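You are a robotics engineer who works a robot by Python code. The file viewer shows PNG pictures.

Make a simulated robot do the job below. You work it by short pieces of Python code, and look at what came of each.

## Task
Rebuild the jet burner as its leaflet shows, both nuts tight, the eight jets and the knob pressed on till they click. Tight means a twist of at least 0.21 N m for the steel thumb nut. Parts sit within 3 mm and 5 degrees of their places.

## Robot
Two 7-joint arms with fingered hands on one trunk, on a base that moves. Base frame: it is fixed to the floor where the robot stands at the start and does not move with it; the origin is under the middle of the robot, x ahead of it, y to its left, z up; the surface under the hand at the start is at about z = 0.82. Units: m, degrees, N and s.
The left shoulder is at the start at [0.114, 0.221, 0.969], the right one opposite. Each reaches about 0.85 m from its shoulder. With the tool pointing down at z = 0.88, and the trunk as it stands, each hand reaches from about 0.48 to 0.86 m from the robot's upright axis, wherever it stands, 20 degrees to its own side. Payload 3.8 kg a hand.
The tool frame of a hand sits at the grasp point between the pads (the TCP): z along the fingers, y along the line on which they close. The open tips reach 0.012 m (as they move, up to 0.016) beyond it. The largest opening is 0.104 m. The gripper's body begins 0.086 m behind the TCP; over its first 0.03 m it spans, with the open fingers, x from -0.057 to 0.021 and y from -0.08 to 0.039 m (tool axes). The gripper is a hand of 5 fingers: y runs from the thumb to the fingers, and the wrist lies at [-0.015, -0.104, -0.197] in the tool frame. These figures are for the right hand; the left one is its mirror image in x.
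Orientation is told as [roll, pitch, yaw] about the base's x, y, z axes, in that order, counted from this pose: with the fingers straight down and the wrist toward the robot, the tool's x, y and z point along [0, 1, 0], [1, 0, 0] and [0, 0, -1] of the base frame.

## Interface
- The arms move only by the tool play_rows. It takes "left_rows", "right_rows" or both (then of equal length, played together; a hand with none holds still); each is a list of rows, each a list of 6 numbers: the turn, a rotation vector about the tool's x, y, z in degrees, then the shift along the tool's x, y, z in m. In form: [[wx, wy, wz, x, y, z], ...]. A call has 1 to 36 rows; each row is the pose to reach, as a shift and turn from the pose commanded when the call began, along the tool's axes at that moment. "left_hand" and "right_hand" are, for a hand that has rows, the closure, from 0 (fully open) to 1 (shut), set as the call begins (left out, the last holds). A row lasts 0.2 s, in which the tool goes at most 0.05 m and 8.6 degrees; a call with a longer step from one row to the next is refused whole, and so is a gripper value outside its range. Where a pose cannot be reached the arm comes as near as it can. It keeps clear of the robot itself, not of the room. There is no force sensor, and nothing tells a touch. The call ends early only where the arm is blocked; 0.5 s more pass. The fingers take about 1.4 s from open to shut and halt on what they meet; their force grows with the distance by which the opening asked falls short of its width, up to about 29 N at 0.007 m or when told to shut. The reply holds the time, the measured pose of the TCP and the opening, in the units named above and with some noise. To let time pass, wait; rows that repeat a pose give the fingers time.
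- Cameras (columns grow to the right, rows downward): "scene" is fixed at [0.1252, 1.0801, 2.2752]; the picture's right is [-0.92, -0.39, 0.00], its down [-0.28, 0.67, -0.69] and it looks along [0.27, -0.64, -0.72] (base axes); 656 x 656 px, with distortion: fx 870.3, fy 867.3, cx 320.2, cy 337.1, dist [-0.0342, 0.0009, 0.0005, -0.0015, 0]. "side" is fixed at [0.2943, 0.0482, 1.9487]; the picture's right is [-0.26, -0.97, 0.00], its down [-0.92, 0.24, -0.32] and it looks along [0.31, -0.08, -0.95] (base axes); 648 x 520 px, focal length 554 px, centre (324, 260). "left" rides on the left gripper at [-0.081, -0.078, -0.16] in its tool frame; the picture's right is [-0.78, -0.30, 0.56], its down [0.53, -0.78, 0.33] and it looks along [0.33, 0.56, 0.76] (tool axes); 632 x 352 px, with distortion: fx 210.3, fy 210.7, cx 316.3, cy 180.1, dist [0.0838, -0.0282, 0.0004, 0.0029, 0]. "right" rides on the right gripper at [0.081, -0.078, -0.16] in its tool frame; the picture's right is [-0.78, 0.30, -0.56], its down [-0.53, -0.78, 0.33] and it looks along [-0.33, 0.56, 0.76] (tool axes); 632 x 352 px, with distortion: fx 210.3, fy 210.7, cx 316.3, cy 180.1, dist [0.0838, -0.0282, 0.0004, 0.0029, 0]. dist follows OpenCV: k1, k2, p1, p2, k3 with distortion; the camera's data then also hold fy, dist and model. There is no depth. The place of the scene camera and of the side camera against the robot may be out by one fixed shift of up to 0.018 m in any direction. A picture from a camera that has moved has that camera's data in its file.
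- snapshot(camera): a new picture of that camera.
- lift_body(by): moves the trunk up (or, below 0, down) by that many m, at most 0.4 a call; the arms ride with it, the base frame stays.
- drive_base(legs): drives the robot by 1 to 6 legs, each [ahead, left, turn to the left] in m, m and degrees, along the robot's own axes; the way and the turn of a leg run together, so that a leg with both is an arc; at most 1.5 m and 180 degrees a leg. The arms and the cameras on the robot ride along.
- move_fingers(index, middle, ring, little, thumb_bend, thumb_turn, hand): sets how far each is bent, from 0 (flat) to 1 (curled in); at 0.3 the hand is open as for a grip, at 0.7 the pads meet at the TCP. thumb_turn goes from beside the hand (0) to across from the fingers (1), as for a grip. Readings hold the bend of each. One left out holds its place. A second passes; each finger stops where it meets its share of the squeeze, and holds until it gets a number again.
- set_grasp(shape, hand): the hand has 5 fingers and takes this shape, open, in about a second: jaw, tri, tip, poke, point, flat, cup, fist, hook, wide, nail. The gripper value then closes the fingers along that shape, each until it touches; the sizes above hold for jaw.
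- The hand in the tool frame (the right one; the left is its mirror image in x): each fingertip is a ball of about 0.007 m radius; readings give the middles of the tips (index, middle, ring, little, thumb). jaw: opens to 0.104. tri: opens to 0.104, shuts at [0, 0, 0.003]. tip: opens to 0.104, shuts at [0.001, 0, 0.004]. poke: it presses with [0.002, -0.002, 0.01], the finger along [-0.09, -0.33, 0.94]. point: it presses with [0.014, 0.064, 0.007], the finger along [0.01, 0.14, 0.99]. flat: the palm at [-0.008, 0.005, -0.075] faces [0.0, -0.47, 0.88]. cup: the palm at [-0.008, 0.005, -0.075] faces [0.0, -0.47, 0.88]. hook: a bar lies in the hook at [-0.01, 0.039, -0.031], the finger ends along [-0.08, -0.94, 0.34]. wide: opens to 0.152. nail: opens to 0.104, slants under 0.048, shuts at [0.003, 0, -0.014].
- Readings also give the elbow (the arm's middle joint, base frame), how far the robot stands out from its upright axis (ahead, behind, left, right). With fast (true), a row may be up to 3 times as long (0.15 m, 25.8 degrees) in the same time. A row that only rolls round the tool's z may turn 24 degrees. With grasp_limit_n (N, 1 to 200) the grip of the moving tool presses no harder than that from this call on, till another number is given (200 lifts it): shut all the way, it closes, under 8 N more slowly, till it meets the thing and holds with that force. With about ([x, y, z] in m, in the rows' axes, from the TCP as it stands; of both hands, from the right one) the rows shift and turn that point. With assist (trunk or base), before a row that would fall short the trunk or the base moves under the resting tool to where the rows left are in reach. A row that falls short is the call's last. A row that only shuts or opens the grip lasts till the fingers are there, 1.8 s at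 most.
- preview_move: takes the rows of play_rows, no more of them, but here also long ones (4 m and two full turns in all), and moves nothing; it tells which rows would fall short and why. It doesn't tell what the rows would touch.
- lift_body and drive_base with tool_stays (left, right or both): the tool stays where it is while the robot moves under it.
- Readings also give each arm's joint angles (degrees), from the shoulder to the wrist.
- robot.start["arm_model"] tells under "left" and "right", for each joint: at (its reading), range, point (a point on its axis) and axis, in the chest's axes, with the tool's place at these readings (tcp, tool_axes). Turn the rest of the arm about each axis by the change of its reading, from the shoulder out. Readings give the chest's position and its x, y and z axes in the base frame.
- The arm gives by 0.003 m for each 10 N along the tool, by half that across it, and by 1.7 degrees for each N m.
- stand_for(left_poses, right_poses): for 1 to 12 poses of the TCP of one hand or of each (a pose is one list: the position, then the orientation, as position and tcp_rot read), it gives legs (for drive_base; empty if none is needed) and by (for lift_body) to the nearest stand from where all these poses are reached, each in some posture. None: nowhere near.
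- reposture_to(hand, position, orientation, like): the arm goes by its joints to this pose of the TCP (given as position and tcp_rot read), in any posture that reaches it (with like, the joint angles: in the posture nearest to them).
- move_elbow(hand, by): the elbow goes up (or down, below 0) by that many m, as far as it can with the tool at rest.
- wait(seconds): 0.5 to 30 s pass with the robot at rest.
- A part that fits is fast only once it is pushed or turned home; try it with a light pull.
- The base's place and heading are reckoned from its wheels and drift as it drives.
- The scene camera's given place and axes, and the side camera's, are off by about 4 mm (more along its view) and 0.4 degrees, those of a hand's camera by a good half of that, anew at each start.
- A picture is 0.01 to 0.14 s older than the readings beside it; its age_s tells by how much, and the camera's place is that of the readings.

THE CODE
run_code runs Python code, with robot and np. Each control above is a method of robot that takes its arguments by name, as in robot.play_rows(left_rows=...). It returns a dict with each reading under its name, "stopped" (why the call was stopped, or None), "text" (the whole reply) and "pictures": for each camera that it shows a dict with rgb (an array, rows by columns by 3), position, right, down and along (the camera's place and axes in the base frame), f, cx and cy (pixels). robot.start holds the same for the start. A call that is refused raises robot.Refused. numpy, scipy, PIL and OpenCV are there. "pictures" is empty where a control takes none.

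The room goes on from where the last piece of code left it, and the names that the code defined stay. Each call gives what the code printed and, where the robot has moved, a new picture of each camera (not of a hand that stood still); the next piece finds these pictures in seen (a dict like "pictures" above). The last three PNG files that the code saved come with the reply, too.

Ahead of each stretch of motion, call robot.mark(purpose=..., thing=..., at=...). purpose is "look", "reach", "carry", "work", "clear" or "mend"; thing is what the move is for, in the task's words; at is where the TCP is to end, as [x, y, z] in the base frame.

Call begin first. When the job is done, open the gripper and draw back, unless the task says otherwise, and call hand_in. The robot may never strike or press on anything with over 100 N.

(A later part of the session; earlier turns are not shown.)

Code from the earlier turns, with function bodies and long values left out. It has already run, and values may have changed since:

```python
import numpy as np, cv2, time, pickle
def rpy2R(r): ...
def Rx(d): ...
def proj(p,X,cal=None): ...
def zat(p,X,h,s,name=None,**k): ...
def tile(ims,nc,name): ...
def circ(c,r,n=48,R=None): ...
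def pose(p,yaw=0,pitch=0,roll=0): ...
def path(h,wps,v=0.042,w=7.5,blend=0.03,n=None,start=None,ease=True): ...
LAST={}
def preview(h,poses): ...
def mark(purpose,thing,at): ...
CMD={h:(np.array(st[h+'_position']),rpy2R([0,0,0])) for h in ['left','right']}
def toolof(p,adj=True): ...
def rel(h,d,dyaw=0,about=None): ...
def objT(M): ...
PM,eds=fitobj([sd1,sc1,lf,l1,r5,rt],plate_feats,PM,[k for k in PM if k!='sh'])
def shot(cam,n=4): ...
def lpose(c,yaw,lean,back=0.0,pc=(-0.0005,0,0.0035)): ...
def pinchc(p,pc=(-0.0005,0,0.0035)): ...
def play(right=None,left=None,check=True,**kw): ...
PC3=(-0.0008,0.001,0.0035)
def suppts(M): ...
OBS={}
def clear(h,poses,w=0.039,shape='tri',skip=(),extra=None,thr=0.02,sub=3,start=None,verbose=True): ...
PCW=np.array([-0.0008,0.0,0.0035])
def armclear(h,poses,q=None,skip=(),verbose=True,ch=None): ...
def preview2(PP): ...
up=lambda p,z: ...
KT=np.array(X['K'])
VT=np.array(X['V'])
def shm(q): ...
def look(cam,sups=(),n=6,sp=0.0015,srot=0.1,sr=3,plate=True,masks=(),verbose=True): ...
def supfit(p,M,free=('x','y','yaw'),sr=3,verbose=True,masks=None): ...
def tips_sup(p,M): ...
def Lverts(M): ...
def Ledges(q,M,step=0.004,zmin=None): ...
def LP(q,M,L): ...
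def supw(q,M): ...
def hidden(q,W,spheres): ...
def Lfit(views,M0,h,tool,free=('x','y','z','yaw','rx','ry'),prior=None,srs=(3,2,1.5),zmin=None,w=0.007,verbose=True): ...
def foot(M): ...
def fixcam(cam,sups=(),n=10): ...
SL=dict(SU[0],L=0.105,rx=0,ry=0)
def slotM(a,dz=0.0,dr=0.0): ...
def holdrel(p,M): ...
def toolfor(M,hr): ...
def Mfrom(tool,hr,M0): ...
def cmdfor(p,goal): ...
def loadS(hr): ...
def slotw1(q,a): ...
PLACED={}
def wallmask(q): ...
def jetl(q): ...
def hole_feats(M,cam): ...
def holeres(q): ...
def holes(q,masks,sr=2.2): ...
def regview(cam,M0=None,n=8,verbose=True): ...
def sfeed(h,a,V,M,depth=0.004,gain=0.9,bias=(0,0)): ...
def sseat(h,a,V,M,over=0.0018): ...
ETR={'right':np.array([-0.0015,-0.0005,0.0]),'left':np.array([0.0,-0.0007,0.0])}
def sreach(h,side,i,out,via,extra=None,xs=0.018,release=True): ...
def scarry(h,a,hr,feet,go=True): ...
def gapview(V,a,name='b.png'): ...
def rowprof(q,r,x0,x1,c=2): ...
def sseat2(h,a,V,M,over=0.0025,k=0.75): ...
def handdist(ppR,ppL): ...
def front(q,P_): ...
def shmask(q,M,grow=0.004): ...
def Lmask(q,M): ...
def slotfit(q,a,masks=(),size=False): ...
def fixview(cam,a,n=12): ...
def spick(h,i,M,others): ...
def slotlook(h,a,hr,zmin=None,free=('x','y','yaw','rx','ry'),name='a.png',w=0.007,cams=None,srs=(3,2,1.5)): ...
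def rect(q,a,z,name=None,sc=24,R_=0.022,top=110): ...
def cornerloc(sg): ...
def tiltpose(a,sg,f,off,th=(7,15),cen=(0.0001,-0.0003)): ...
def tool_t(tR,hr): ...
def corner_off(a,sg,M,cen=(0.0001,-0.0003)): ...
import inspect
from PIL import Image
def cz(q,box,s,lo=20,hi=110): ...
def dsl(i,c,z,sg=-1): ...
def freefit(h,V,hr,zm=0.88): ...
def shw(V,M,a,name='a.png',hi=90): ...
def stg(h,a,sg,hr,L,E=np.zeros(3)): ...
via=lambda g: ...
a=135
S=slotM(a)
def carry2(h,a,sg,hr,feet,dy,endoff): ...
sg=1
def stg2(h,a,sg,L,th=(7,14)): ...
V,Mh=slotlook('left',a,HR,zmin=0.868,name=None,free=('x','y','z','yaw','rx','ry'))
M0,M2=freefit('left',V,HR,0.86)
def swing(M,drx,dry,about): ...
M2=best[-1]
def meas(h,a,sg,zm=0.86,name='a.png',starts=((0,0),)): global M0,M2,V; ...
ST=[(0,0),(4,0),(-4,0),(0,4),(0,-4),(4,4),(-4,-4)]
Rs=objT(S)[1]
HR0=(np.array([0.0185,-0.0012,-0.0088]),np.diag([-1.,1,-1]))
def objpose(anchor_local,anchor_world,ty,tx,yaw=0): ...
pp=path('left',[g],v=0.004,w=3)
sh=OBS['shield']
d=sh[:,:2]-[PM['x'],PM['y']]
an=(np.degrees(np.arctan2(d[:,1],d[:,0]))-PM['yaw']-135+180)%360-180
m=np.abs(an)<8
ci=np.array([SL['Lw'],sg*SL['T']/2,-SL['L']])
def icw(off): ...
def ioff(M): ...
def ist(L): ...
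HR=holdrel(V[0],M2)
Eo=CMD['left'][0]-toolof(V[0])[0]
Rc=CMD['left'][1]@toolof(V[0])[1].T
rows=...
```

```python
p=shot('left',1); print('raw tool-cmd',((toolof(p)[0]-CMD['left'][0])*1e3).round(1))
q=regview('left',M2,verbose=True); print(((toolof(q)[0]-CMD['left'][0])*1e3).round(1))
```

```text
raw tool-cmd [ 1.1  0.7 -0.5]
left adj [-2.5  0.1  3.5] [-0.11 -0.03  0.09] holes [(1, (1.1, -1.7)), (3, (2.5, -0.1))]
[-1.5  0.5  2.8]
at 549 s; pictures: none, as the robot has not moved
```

```python
def ez(h='left'):
    return np.mean([(toolof(shot(h,1))[0]-CMD[h][0]) for _ in range(3)],0)*1e3
rows=ist([((-1.2,-1.2,-2.7),3.7,11),((-1.0,-1.1,-3.9),3,8.8),((-0.8,-0.9,-5.2),2.2,6.4)])
mark('carry','pot support',toolfor(S,HR)[0])
play(left=rows,quiet=True); e=ez(); print(e.round(1))
if e[2]<1.0:
    rows=ist([((-0.5,-0.5,-6.6),1.5,4.3),((0,0,-8.5),0.7,1.9),((0.4,0.4,-11),0,0),((0.5,0.5,-15),0,0)])
    play(left=rows,quiet=True); e=ez(); print(e.round(1))
meas('left',a,sg,zm=0.868,starts=ST); print('inner corner',ioff(M0).round(1),ioff(M2).round(1))
```

```text
[ 1.8  0.3 -0. ]
[0.5 2.1 0.3]
inliers 72 / 92 med 0.17 corner as held [ -0.4  -0.9 -14.4] fit [  0.8   0.2 -16.2] tilt [-1.3  1.4] yaw 1.0
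tool-cmd [0.1 3.1 0.1] w 0.0011 index [ 28.3   9.3 -12.4] | middle [  7.9   9.8 -11.8] | thumb [19.6 -9.3 -9.6]
inner corner [  1.4  -0.9 -14.4] [  0.2  -0.2 -15.7]
at 551 s; pictures: scene, left, side, a.png
```

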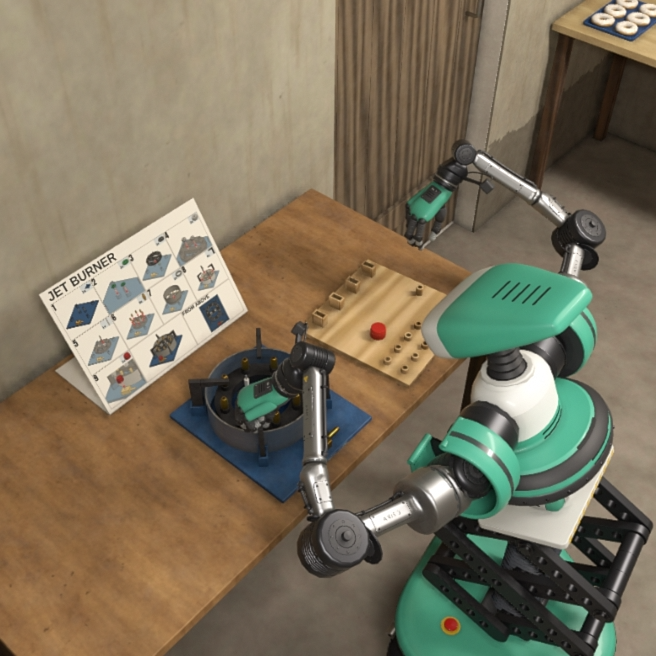

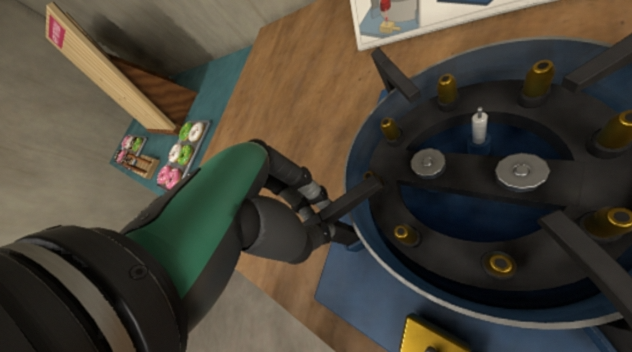

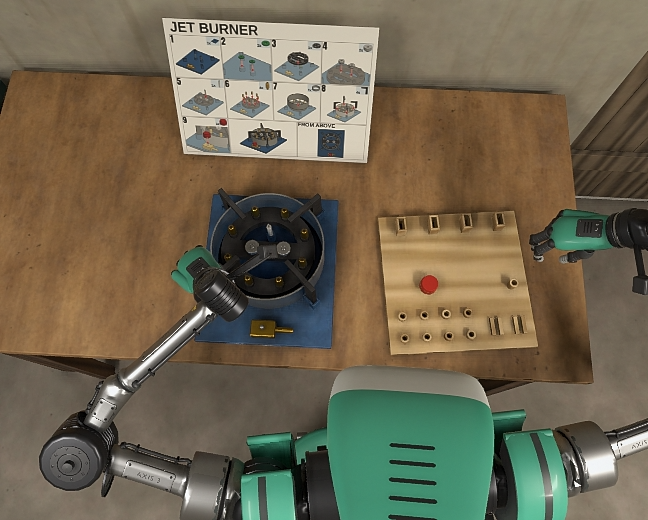

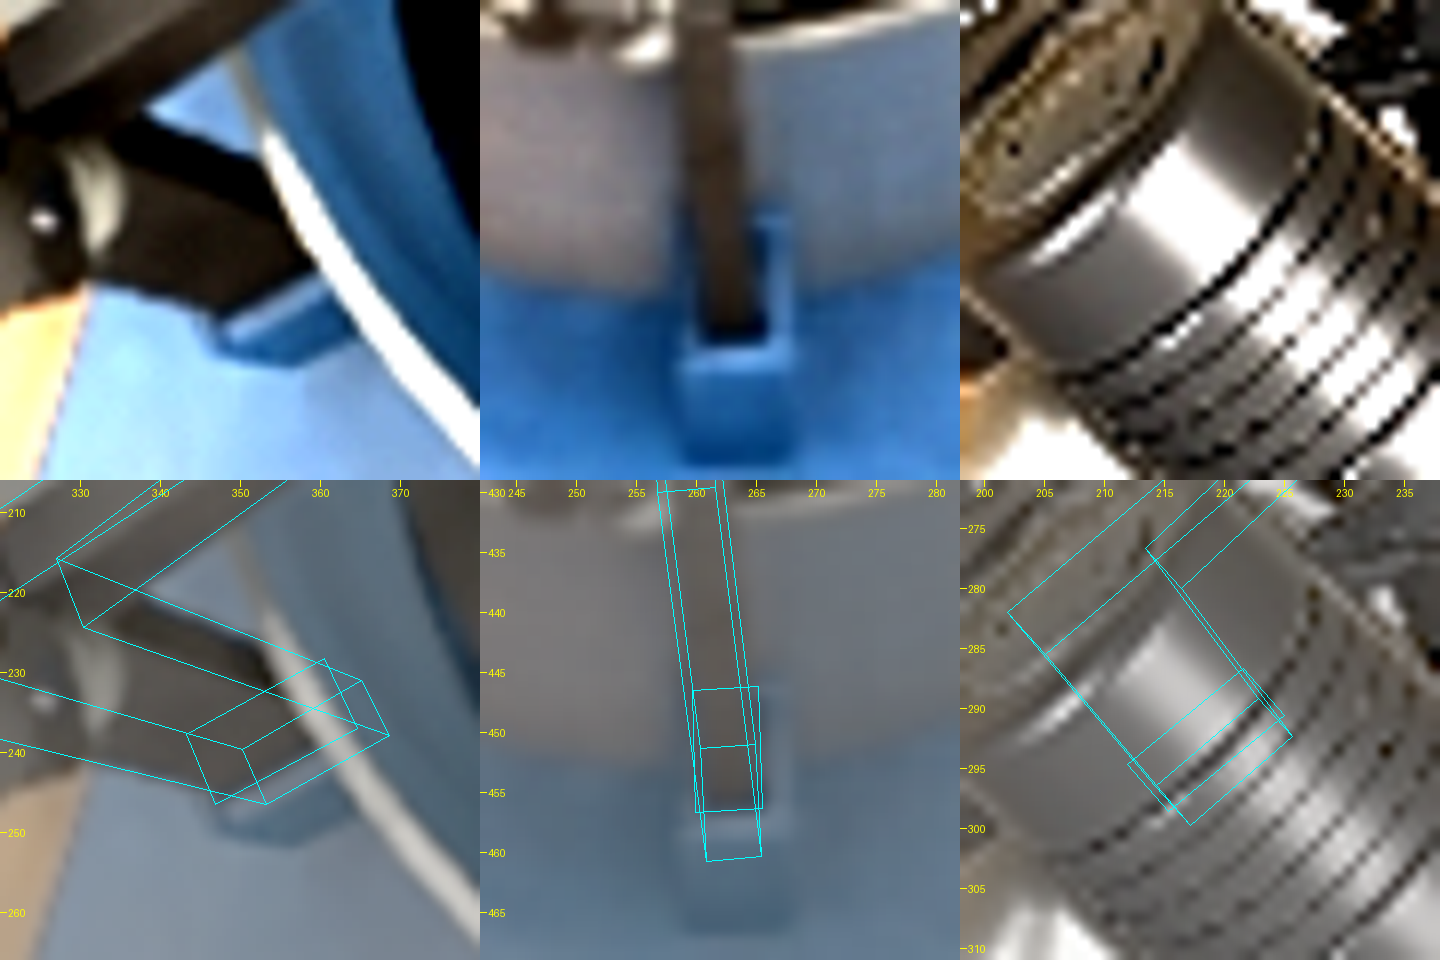

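```python
to=Rs.T@(objT(M2)[0]-objT(S)[0])*1e3; print('top off',to.round(1))
rows=[rel('left',Rs@np.array([-to[0]*0.7*s_,-to[1]*0.7*s_,-z])*1e-3) for s_,z in((0.5,2),(1,6.5),(1,11.5),(1,15.5),(1,18))]
mark('carry','pot support',rows[-1][0])
play(left=rows,quiet=True); print(ez().round(1))
meas('left',a,sg,zm=0.868,starts=ST); print('top off',(Rs.T@(objT(M2)[0]-objT(S)[0])*1e3).round(1))
```

```text
top off [-1.9  2.5 14.8]
[ 1.2 -0.4  2.7]
inliers 55 / 82 med 0.15 corner as held [  2.7   2.8 -28.7] fit [ -0.5   0.2 -30.9] tilt [ 1.5 -0.7] yaw 1.8
tool-cmd [-1.   0.8  3.8] w 0.0006 index [27.5  8.6 -9.7] | middle [ 12.1   8.2 -11.7] | thumb [ 18.5 -10.7  -8.8]
top off [ 2.1 -1.4 -0.1]
at 552 s; pictures: scene, left, side, a.png
```

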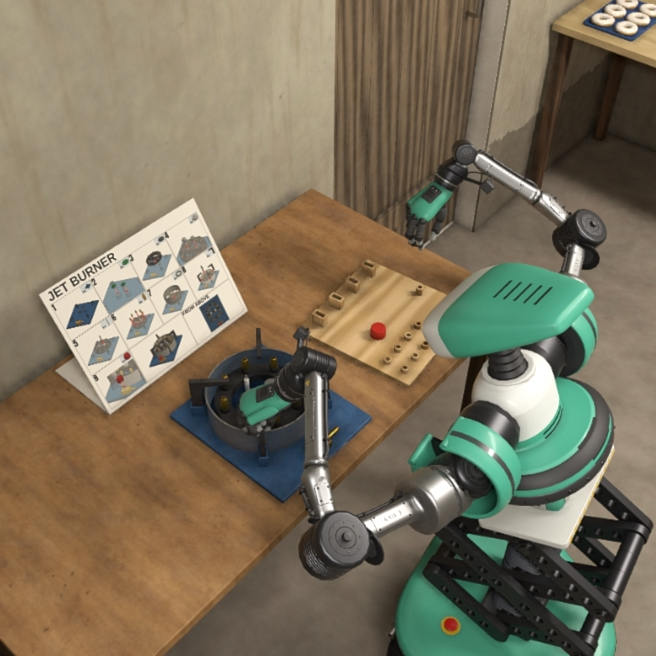

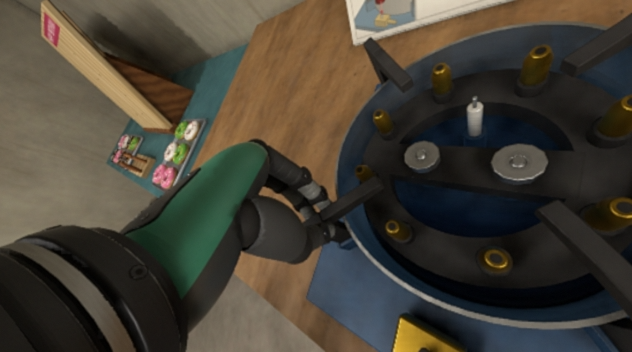

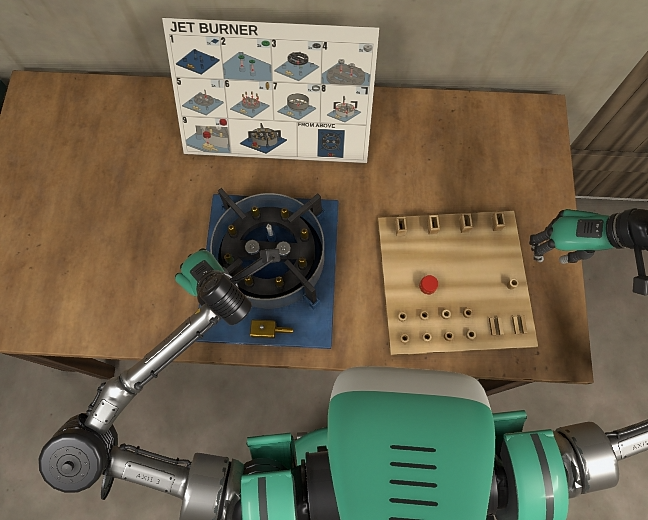

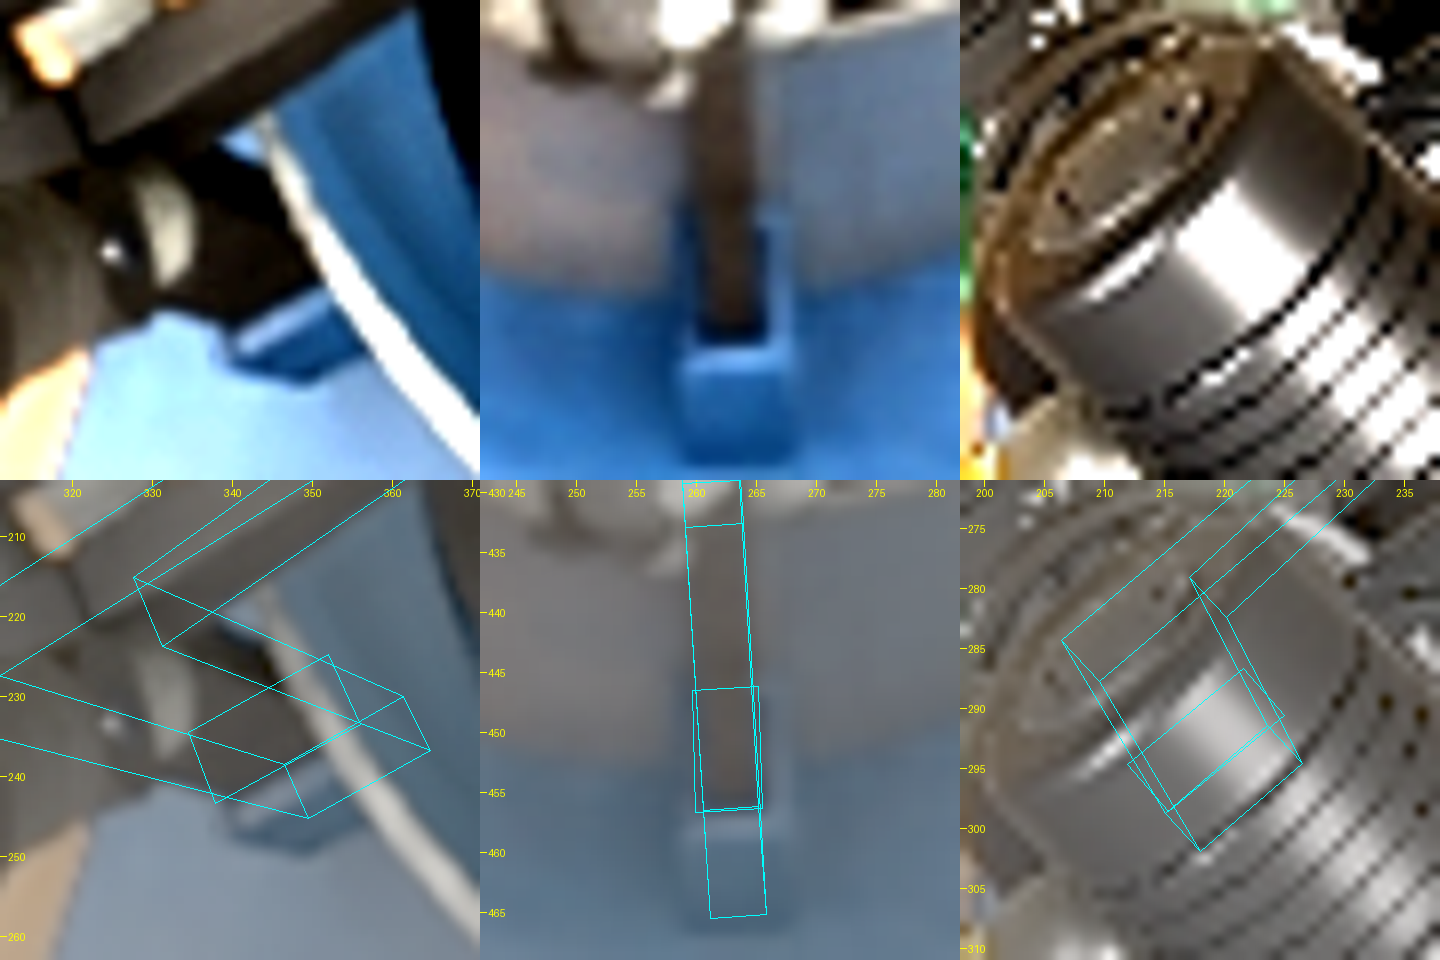

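```python
PLACED[a]=slotM(a); OBS['P%d'%a]=suppts(PLACED[a])
s=shot('scene',10); sd=shot('side',10); r_=shot('right',6)
def crop(q,box,s_,g=0.8):
    x0,y0,x1,y1=box; im=(np.clip(q['rgb'][y0:y1,x0:x1].astype(float)/255,0,1)**g*255).astype(np.uint8); return Image.fromarray(im).resize(((x1-x0)*s_,(y1-y0)*s_),Image.BICUBIC)
tile([crop(sd,(178,110,238,160),9),crop(s,(98,348,158,412),7),crop(sd,(232,112,372,165),5)],3,'a.png')
tile([zat(s,np.array(KT),22,10,None,gamma=0.8),zat(sd,np.array(KT),22,10,None,gamma=0.8),zat(sd,np.array(VT),22,10,None,gamma=0.8)],3,'b.png')
Image.fromarray(np.clip(r_['rgb'],0,255).astype(np.uint8)).resize((1264,704),Image.BICUBIC).save('c.png')
print(KT,VT,OBS['K'].min(0),OBS['K'].max(0),OBS['valve'].min(0),OBS['valve'].max(0))
print(PC3,PCW)
```

```text
[ 0.5504 -0.2573  0.8547] [0.5473 0.096  0.8673] [ 0.5314 -0.2763  0.832 ] [ 0.5694 -0.2384  0.8547] [0.5223 0.071  0.83  ] [0.5723 0.121  0.868 ]
(-0.0008, 0.001, 0.0035) [-0.0008  0.      0.0035]
at 552 s; pictures: b.png, c.png
```

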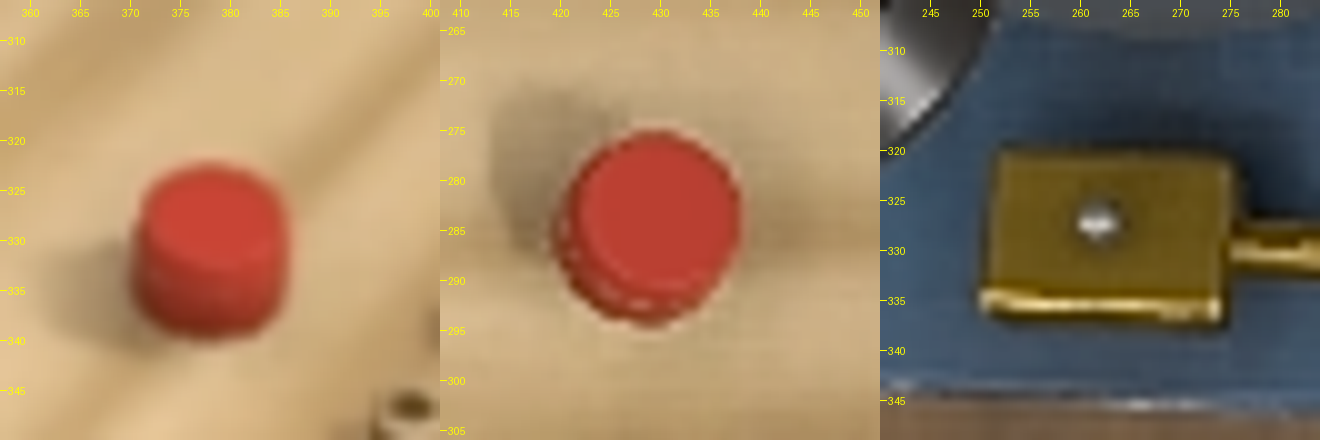

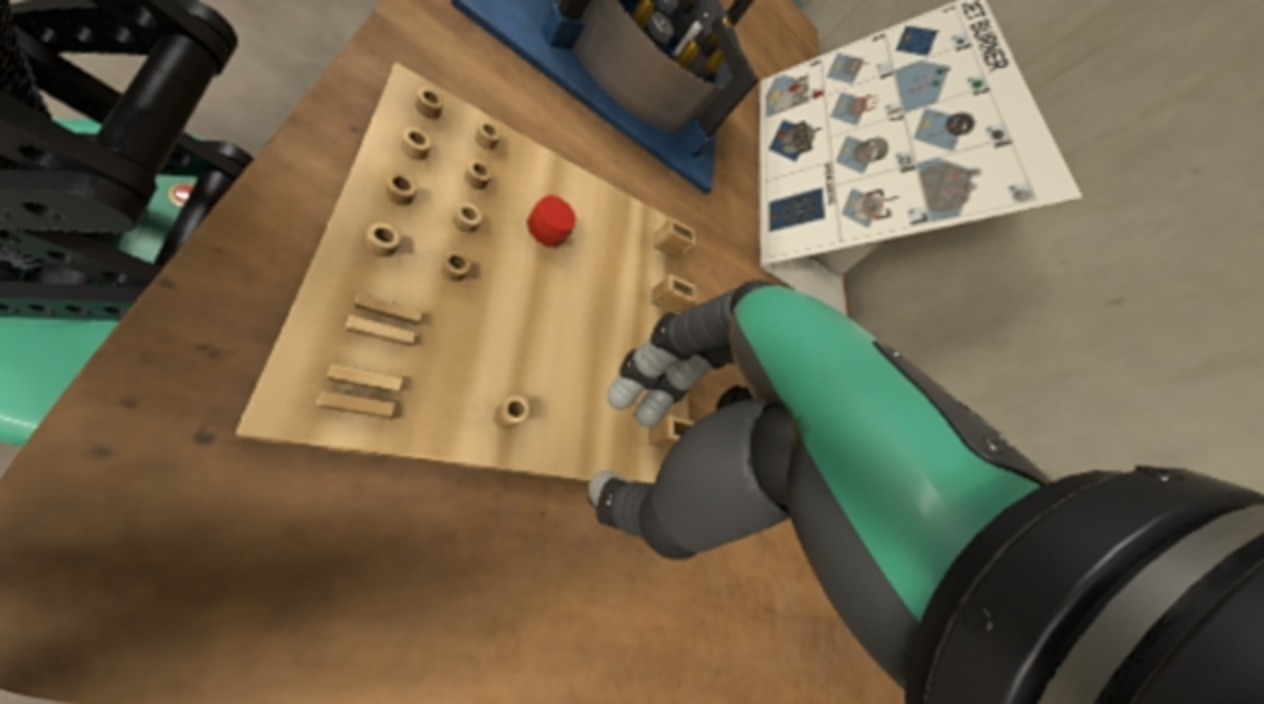

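View /tmp/a.png

```text
The path /tmp/a.png does not exist. Please provide a valid path.
```

```python
A=crop(sd,(178,110,238,160),10); B=crop(s,(98,348,158,412),8); C=crop(sd,(232,112,372,165),7)
W=Image.new('RGB',(1100,900),'white'); W.paste(A,(0,0)); W.paste(B,(610,0)); W.paste(C,(0,520)); W.save('d.png')
l_=shot('left',8)
tile([zat(l_,np.array(VT)-[0,0,0.02],40,7,None,gamma=0.8),zat(r_,np.array(KT),25,11,None,gamma=0.8)],2,'e.png')
```

```text
at 552 s; pictures: d.png, e.png
```

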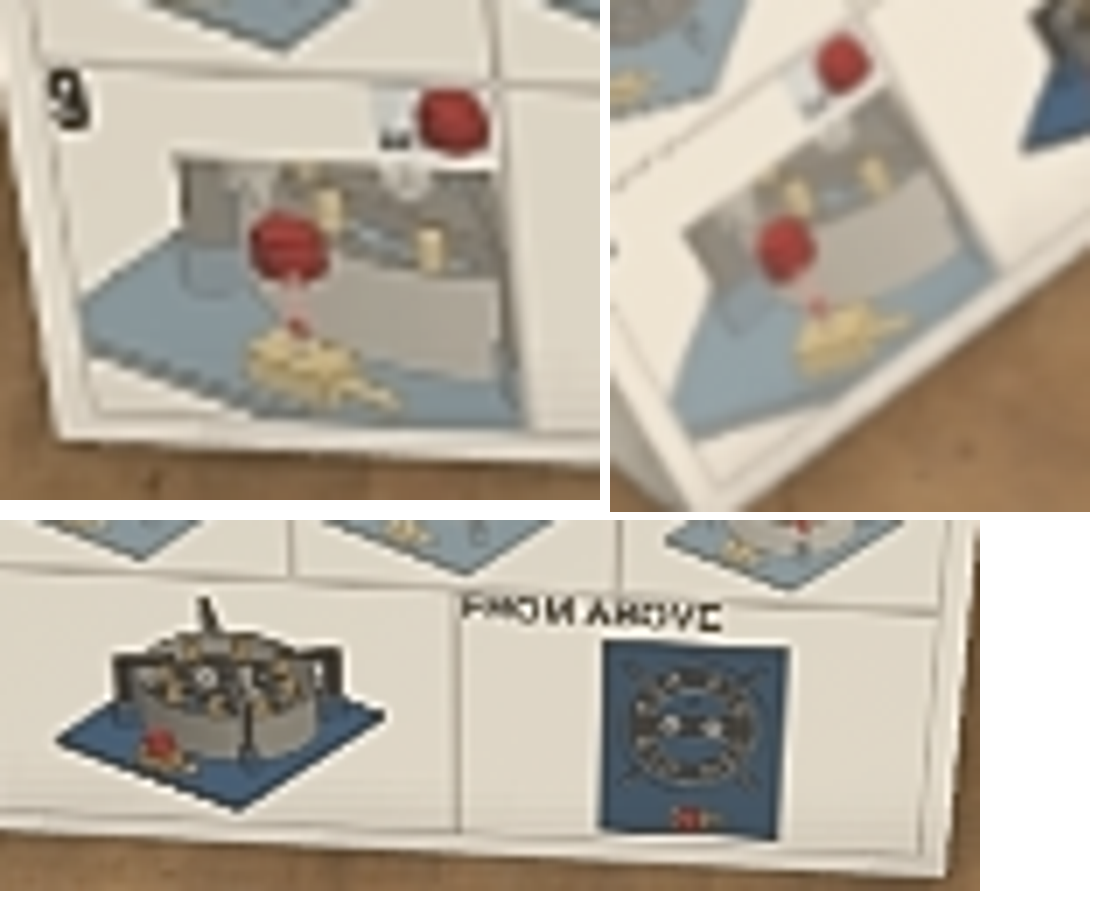

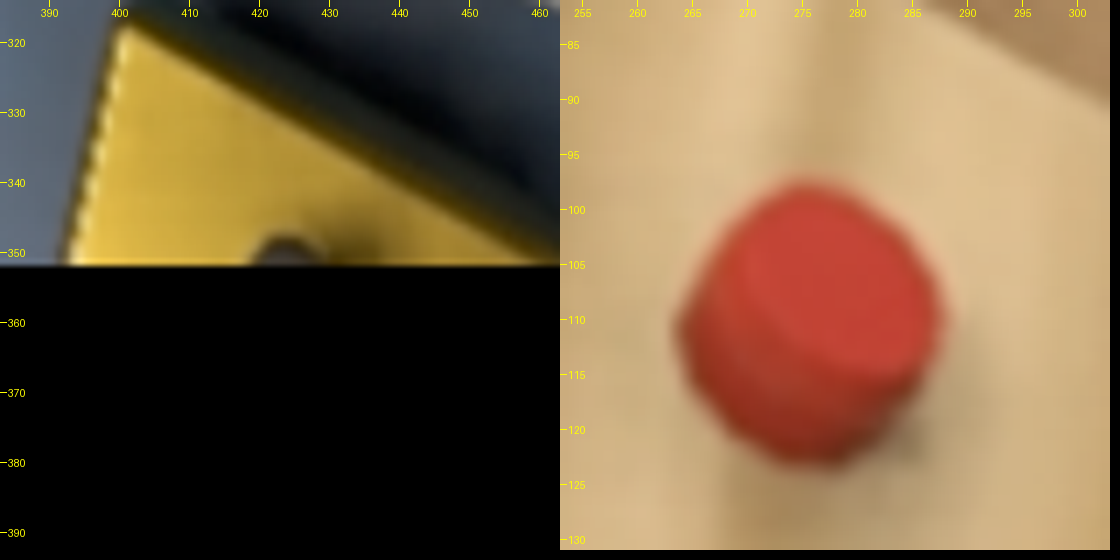

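```python
from scipy.spatial import cKDTree
KH=0.0227; KD=0.0105
def kpose(top,yaw,lean=0,dz=0): return lpose(np.array(top)+[0,0,dz-KD],yaw,lean,pc=(0.0,0.0008,0.0035))
for yaw in(45,60,72):
    for lean in(0,10):
        g=kpose([VT[0],VT[1],0.877],yaw,lean); print(yaw,lean,end=' '); clear('right',[g],w=0.05,start=g,thr=0.04,skip=('K','valve'))
Lw1=[up(CMD['left'],0.04),pose(0.61,0.23,0.99,15) if False else (np.array([0.61,0.225,0.985]),rpy2R([0,0,18]))]
Lend=(np.array([0.55,0.40,1.0]),rpy2R([0,0,0]))
pl=path('left',Lw1,v=0.035,w=6,blend=0.02); print(len(pl),preview('left',pl)[:30]); clear('left',pl,w=0.027); armclear('left',pl)
cam=Lw1[1][0]+Lw1[1][1]@np.array([-0.081,-0.078,-0.16]); d=Lw1[1][1].T@(np.array(VT)-cam); ax=np.array([[-0.78,-0.30,0.56],[0.53,-0.78,0.33],[0.33,0.56,0.76]]); e=ax@d; print(cam,316+210*e[0]/e[2],180+210*e[1]/e[2])
print(preview('left',[Lend])[:200])
```

```text
45 0 clear: shield 6mm row1 little, S4 26mm row1 little, table 26mm row1 index, ring 34mm row1 middle, S3 36mm row1 little, socks 37mm row1 little
45 10 clear: shield 14mm row1 little, table 25mm row1 index, ring 37mm row1 middle, S4 37mm row1 little
60 0 clear: shield 6mm row1 little, table 26mm row1 index, S3 28mm row1 little, S4 34mm row1 little, P-135 37mm row1 body, socks 38mm row1 little, ring 38mm row1 little
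60 10 clear: shield 14mm row1 little, table 25mm row1 index, S3 36mm row1 little
72 0 clear: shield 6mm row1 little, S3 26mm row1 little, table 26mm row1 index, P-135 34mm row1 body, socks 36mm row1 little, ring 39mm row1 little, S4 40mm row1 little
72 10 clear: shield 16mm row1 little, table 25mm row1 index, S3 36mm row1 little
5 every row is in reach
left fin
clear: P135 8mm row1 thumb, shield 17mm row1 index
left arm: table 105mm r5 | end q [ 150.   85.  -90.  126.   82. -105.   61.] elbow [0.334 0.429 1.017] maxerr 0.0
[0.5608 0.1239 1.145 ] 512.5440287695851 285.825136553564
every row is in reach
left fingertips at the last pose, as now bent (base frame): [[0.551, 0.4, 0.996], [0.55, 0.416, 0.995], [0.537, 0.434, 1.065], [0.536, 0.446, 1.07], [0.531, 0.408, 0.997]]
at 552 s; pictures: scene, side
```

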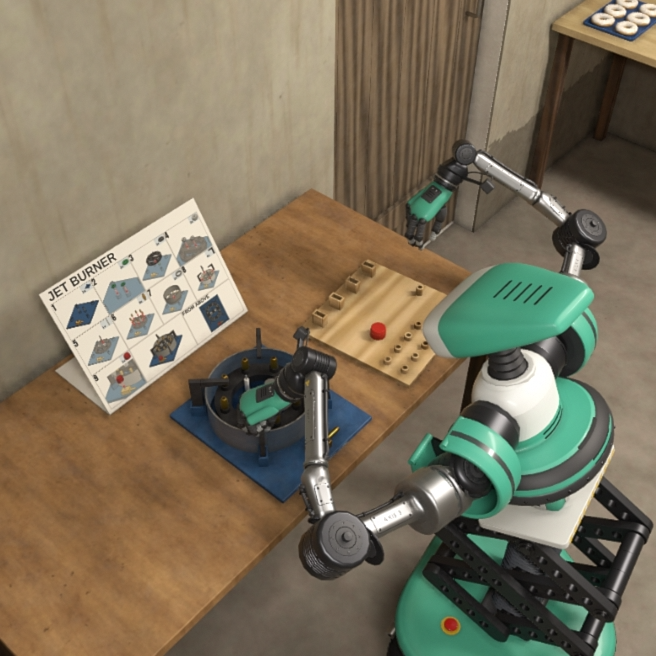

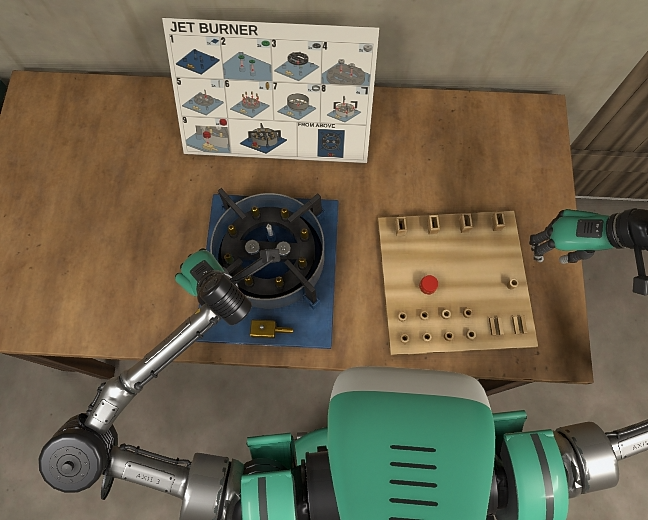

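```python
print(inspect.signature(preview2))
for yaw in(55,66,78):
    gk=kpose(KT,yaw,10); gv=kpose([VT[0],VT[1],0.877],yaw,10)
    pr=path('right',[up(gk,0.045),gk,up(gk,0.05),(np.array([0.515,-0.08,0.97]),gk[1]),up(gv,0.07),gv],v=0.045,w=8,blend=0.03)
    print(yaw,len(pr),preview('right',pr)[:260].split('\n')[0]); clear('right',pr,w=0.05,skip=('K','valve'),thr=0.03); armclear('right',pr)
```

```text
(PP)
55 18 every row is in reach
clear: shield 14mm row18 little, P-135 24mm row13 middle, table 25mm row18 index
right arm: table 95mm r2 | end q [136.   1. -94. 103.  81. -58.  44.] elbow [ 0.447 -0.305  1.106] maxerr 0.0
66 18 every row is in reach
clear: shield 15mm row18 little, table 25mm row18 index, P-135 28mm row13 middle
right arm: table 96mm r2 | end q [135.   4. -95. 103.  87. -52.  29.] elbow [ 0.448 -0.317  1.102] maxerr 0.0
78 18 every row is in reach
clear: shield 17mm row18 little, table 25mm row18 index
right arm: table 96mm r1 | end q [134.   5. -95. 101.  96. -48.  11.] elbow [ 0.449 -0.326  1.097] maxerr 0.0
at 552 s; pictures: scene, side
```

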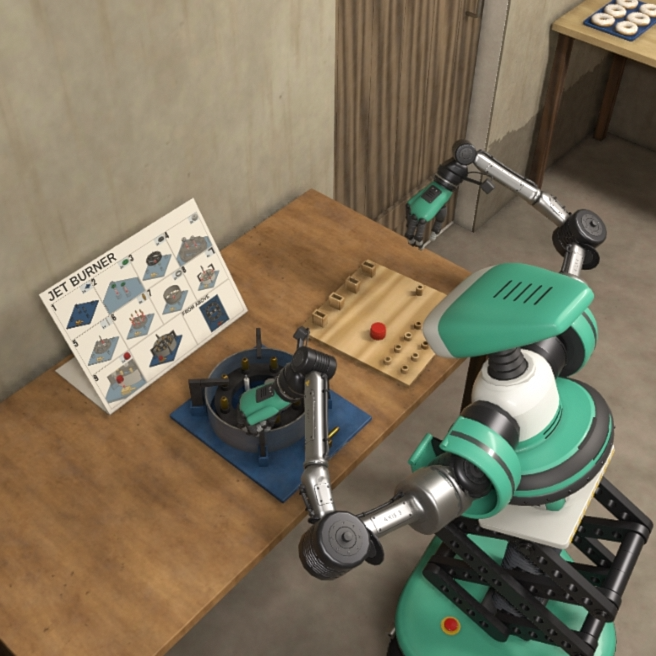

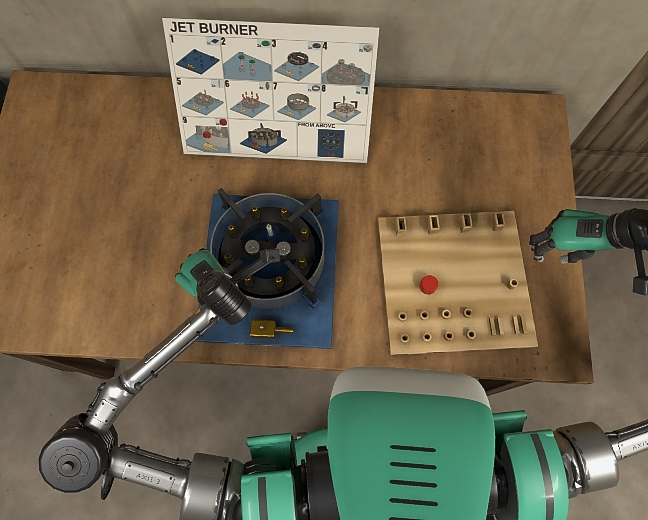

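```python
mark('clear','pot support',Lw1[1][0])
play(left=[CMD['left']],lh=0.74,quiet=True); print(LAST['left_width']); assert LAST['left_width']>0.022
KY=68; gk=kpose(KT,KY,10); gk=(gk[0]-ETR['right'],gk[1])
pr=path('right',[up(gk,0.075)[:1]+(gk[1],),up(gk,0.035)],v=0.042,w=7,blend=0.03)
pl=path('left',Lw1,v=0.035,w=6,blend=0.02,n=len(pr))
print(len(pr),len(pl),preview2({'right':pr,'left':pl}) if False else '')
b1=clear('right',pr,w=0.054,thr=0.03); b2=clear('left',pl,w=0.027); c1,_=armclear('right',pr); c2,_=armclear('left',pl)
assert all(v[0]>0.006 for b in(b1,b2) for v in b.values()) and all(v[0]>0.02 for b in(c1,c2) for v in b.values())
mark('reach','knob',gk[0])
play(right=pr,left=pl,rh=0.48)
l_=regview('left',None); r_=shot('right',8); s=shot('scene',10); sd=shot('side',10)
tile([zat(l_,np.array(VT),40,7,None,gamma=0.8),zat(r_,np.array(KT),40,7,None,gamma=0.8,lines=[np.array(proj(r_,circ(np.array(KT),0.018)))])],2,'a.png')
```

```text
0.0283
8 8 
clear: K 20mm row8 index
clear: P135 8mm row1 thumb, shield 14mm row1 index
right arm: table 96mm r1 | end q [124.  71. -87. 127. 108. -62. -24.] elbow [ 0.258 -0.568  1.014] maxerr 0.0
left arm: table 103mm r8 | end q [ 150.   86.  -90.  127.   81. -104.   61.] elbow [0.332 0.43  1.014] maxerr 0.0
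right t 556.2 pos [ 0.5504 -0.2565  0.8822] err mm [-0.6  0.9 -0.4] rot [-9.9, 0.3, 68.7] cmd [-10.   0.  68.] w 0.0521 q [123.8, 70.8, -86.5, 126.7, 108.1, -62.6, -23.7] stopped None
left t 556.2 pos [0.612  0.2255 0.9857] err mm [2.  0.5 0.7] rot [-0.3, -0.1, 18.9] cmd [ 0.  0. 18.] w 0.0283 q [148.0, 86.0, -88.8, 127.2, 80.9, -104.1, 61.7] stopped None
left adj [-1.   2.5  0.6] [ 0.04  0.08 -0.19] holes [(0, (-0.2, -0.1)), (2, (0.0, -0.2)), (3, (0.1, 0.1)), (4, (0.1, 0.1)), (7, (-0.6, 0.1))]
at 556 s; pictures: scene, right, left, side, a.png
```

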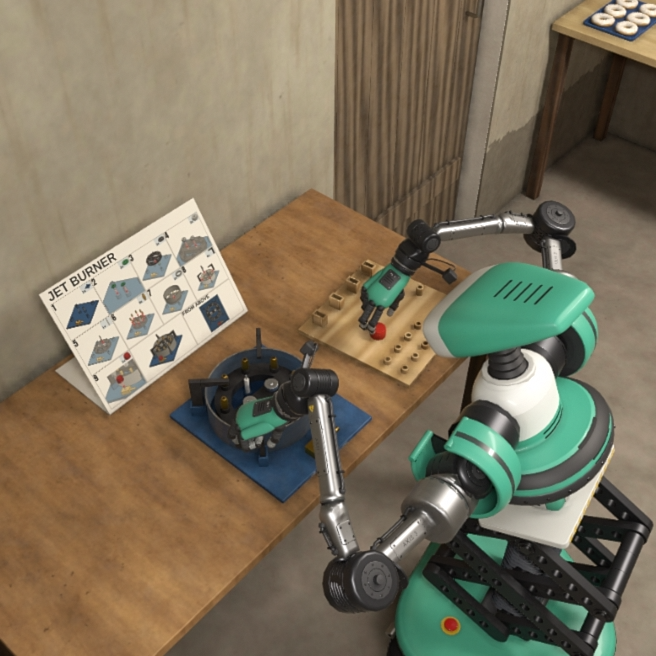

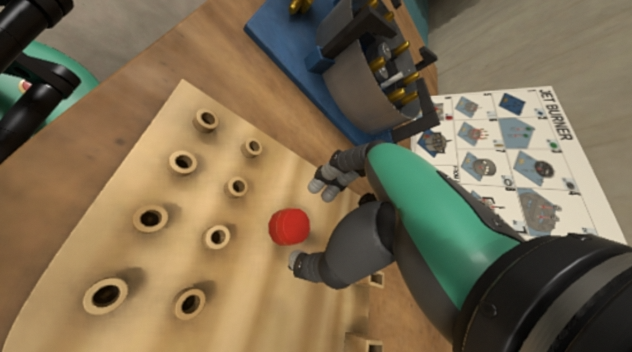

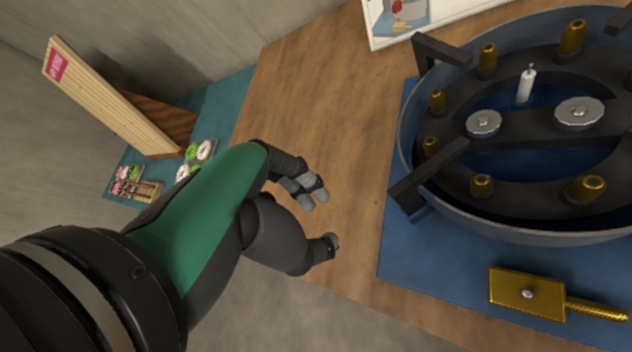

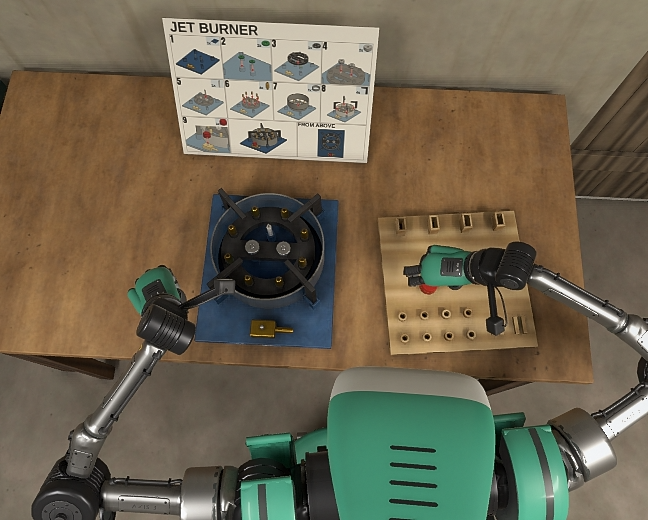

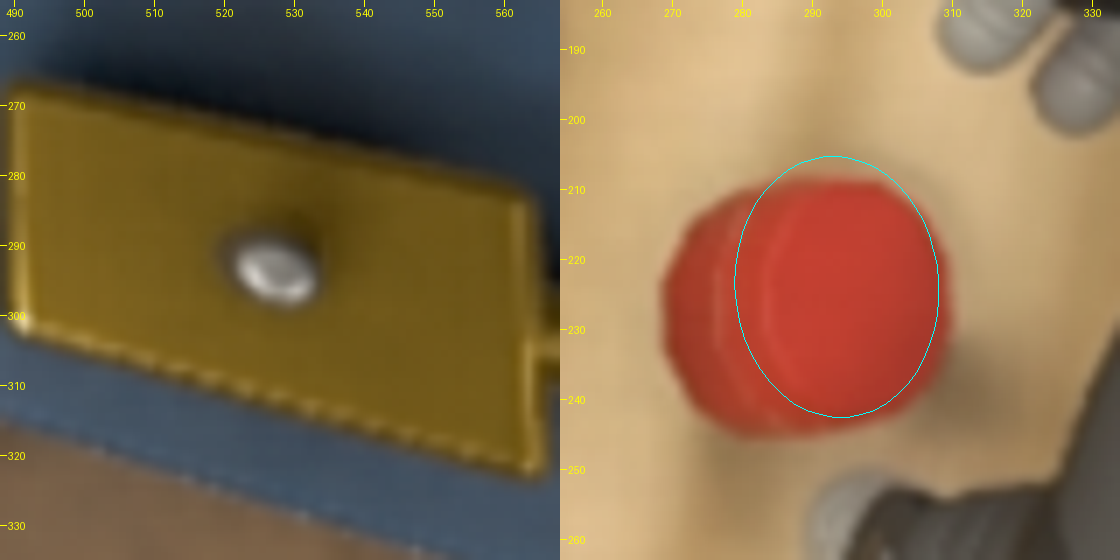

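```python
import cv2
from scipy.optimize import least_squares
from scipy.ndimage import map_coordinates
from scipy.spatial import ConvexHull
LV=l_; SV=s; SDV=sd
def redmap(q):
    im=np.asarray(q['f32'] if 'f32' in q else q['rgb'],float); return (im[:,:,0]-im[:,:,1])/(im[:,:,0]+im[:,:,1]+20)
def kmodel(K,n=48):
    R=K.get('R',np.eye(3)); c=np.array([K['x'],K['y'],K['z']]); A=np.linspace(0,2*np.pi,n,endpoint=False); d=np.c_[np.cos(A),np.sin(A),0*A]
    return [c+(r*d+[0,0,z])@R.T for r,z in((K['r2'],0),(K['r2'],K['hs']),(K['r1'],K['h']))]
def khull(q,K):
    u=np.array(proj(q,np.vstack(kmodel(K)))); return ConvexHull(u),u
def kedge(q,K,sr=3,n=60):
    H,u=khull(q,K); P=u[H.vertices]; P=np.vstack([P,P[:1]]); L=np.r_[0,np.cumsum(np.hypot(*np.diff(P,axis=0).T))]; t=np.linspace(0,L[-1],n,endpoint=False); pts=np.c_[np.interp(t,L,P[:,0]),np.interp(t,L,P[:,1])]
    Rm=redmap(q); im=np.asarray(q['f32'],float); out=[]
    for p_ in pts:
        j=np.argmax(H.equations[:,:2]@p_+H.equations[:,2]); nn=H.equations[j,:2]; s_=np.arange(-sr-1.5,sr+1.6,0.1); xy=p_+s_[:,None]*nn
        v=map_coordinates(Rm,[xy[:,1],xy[:,0]],order=1)
        if v[:8].mean()<0.33 or v[-8:].mean()>0.25: continue
        col=np.array([map_coordinates(im[:,:,c],[xy[:,1],xy[:,0]],order=1) for c in range(3)]).T; ci_,co=col[:8].mean(0),col[-8:].mean(0)
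        g=np.gradient(col,axis=0)@(co-ci_); g=np.convolve(g,np.ones(5)/5,'same'); k=10+np.argmax(g[10:-10]); w=np.maximum(g[k-9:k+10]-0.5*g[k],0); sk=(s_[k-9:k+10]*w).sum()/w.sum()
        out.append((p_+sk*nn,co))
    return np.array([o[0] for o in out]),np.array([o[1] for o in out])
def kfit(views,K,free,pri=None,srs=(4,2.5,1.5),keep=None,verbose=True):
    K0=dict(K); K=dict(K); sg_={k:0.003 for k in free}; sg_.update(pri or {})
    for sr in srs:
        E=[]
        for q in views:
            e,co=kedge(q,K,sr)
            if keep is not None and len(e): e=e[keep(q,e,co)]
            E.append(e)
        def res(v):
            m=dict(K); m.update(zip(free,v)); o=[]
            for q,e in zip(views,E):
                if len(e): H,_=khull(q,m); o.append((e@H.equations[:,:2].T+H.equations[:,2]).max(1))
            return np.r_[np.concatenate(o),[0.3*(m[k]-K0[k])/sg_[k] for k in free]]
        r=least_squares(res,[K[k] for k in free],x_scale=0.001,diff_step=None,loss='cauchy',f_scale=0.4); K.update(zip(free,r.x))
    if verbose: print({k:round(float(K[k]),4) for k in free},[len(e) for e in E],'med %.2f'%np.median(np.abs(r.fun)))
    return K,E
def kw(q,K): return [np.array(proj(q,np.vstack([c,c[:1]]))) for c in kmodel(K)]
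K=dict(x=KT[0]+0.001,y=KT[1]-0.002,z=0.832,r1=0.0165,r2=0.0175,hs=0.015,h=0.0227)
K,E=kfit([r_],K,['x','y','r1','r2','h','hs'],pri={'h':0.001,'hs':0.002})
tile([zat(r_,np.array(KT),30,12,None,gamma=0.9,lines=kw(r_,K)),zat(r_,np.array(KT),30,12,None,gamma=1.0)],2,'a.png')
print('pinch centre',pinchc(r_,(0,0.0008,0.0035)))
```

```text
{'x': 0.553, 'y': -0.2586, 'r1': 0.0167, 'r2': 0.0187, 'h': 0.0234, 'hs': 0.0106} [60] med 0.12
pinch centre [ 0.5507 -0.2573  0.8784]
at 556 s; pictures: a.png
```

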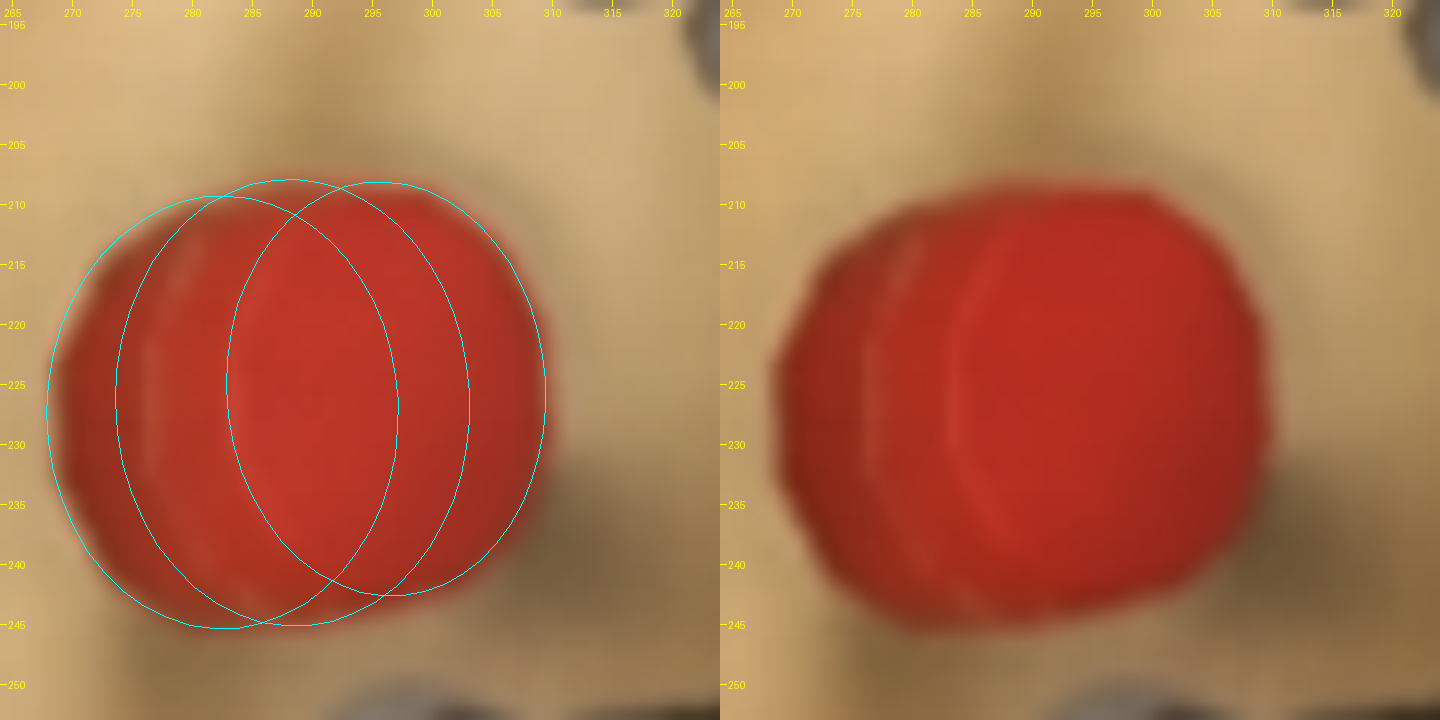

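```python
K['hs']=0.0145; K,E=kfit([r_],K,['x','y','r1','r2','h'],pri={'h':0.001})
d=np.array([K['x'],K['y'],0.843])-pinchc(r_,(0,0.0008,0.0035)); print(d)
pr=[rel('right',d*[f,f,z]) for f,z in((0.6,0.1),(1,0.35),(1,0.65),(1,0.9),(1,1),(1,1))]
pr=path('right',[rel('right',d*[1,1,0.3]),rel('right',d)],v=0.008,blend=0.004)
pl=path('left',[Lend],v=0.04,w=6,n=len(pr)); print(len(pr),len(pl))
b2=clear('left',pl,w=0.027); c2,_=armclear('left',pl); assert not b2
mark('reach','knob',pr[-1][0])
play(right=pr,left=pl)
r_=shot('right',8); K2,E=kfit([r_],K,['x','y'])
Pt,Rt=toolof(r_); print('knob base in tool',(Rt.T@(np.array([K2['x'],K2['y'],0.843])-Pt)*1e3).round(1),LAST['right_fingertips'])
tile([zat(r_,np.array(KT),45,8,None,gamma=0.9,lines=kw(r_,K2))],1,'a.png')
```

```text
{'x': 0.5528, 'y': -0.2586, 'r1': 0.0166, 'r2': 0.0186, 'h': 0.0238} [60] med 0.13
[ 0.0021 -0.0013 -0.0354]
7 7
clear: 
left arm: table 32mm r7 | end q [ 154.  109.  -82.  113.   88. -105.   10.] elbow [0.241 0.441 0.941] maxerr 0.0
right t 558.2 pos [ 0.5512 -0.2589  0.8486] err mm [-1.9 -0.3  1.3] rot [-9.9, 0.3, 68.7] cmd [-10.   0.  68.] w 0.0521 q [120.1, 71.8, -88.1, 128.2, 104.1, -59.0, -24.4] stopped None
left t 558.2 pos [0.5483 0.4017 1.001 ] err mm [-1.7  1.7  1. ] rot [-0.2, -0.1, 1.0] cmd [0. 0. 0.] w 0.0283 q [144.2, 109.6, -73.7, 112.8, 90.8, -102.2, 10.3] stopped None
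{'x': 0.5522, 'y': -0.2602} [60] med 0.20
knob base in tool [-0.7  0.5  4.7] [[0.0089, 0.0338, 0.004], [-0.0091, 0.0338, 0.0035], [-0.0254, -0.0075, -0.0544], [-0.0353, -0.0085, -0.0619], [-0.0004, -0.0347, 0.0029]]
at 558 s; pictures: scene, right, left, side, a.png
```

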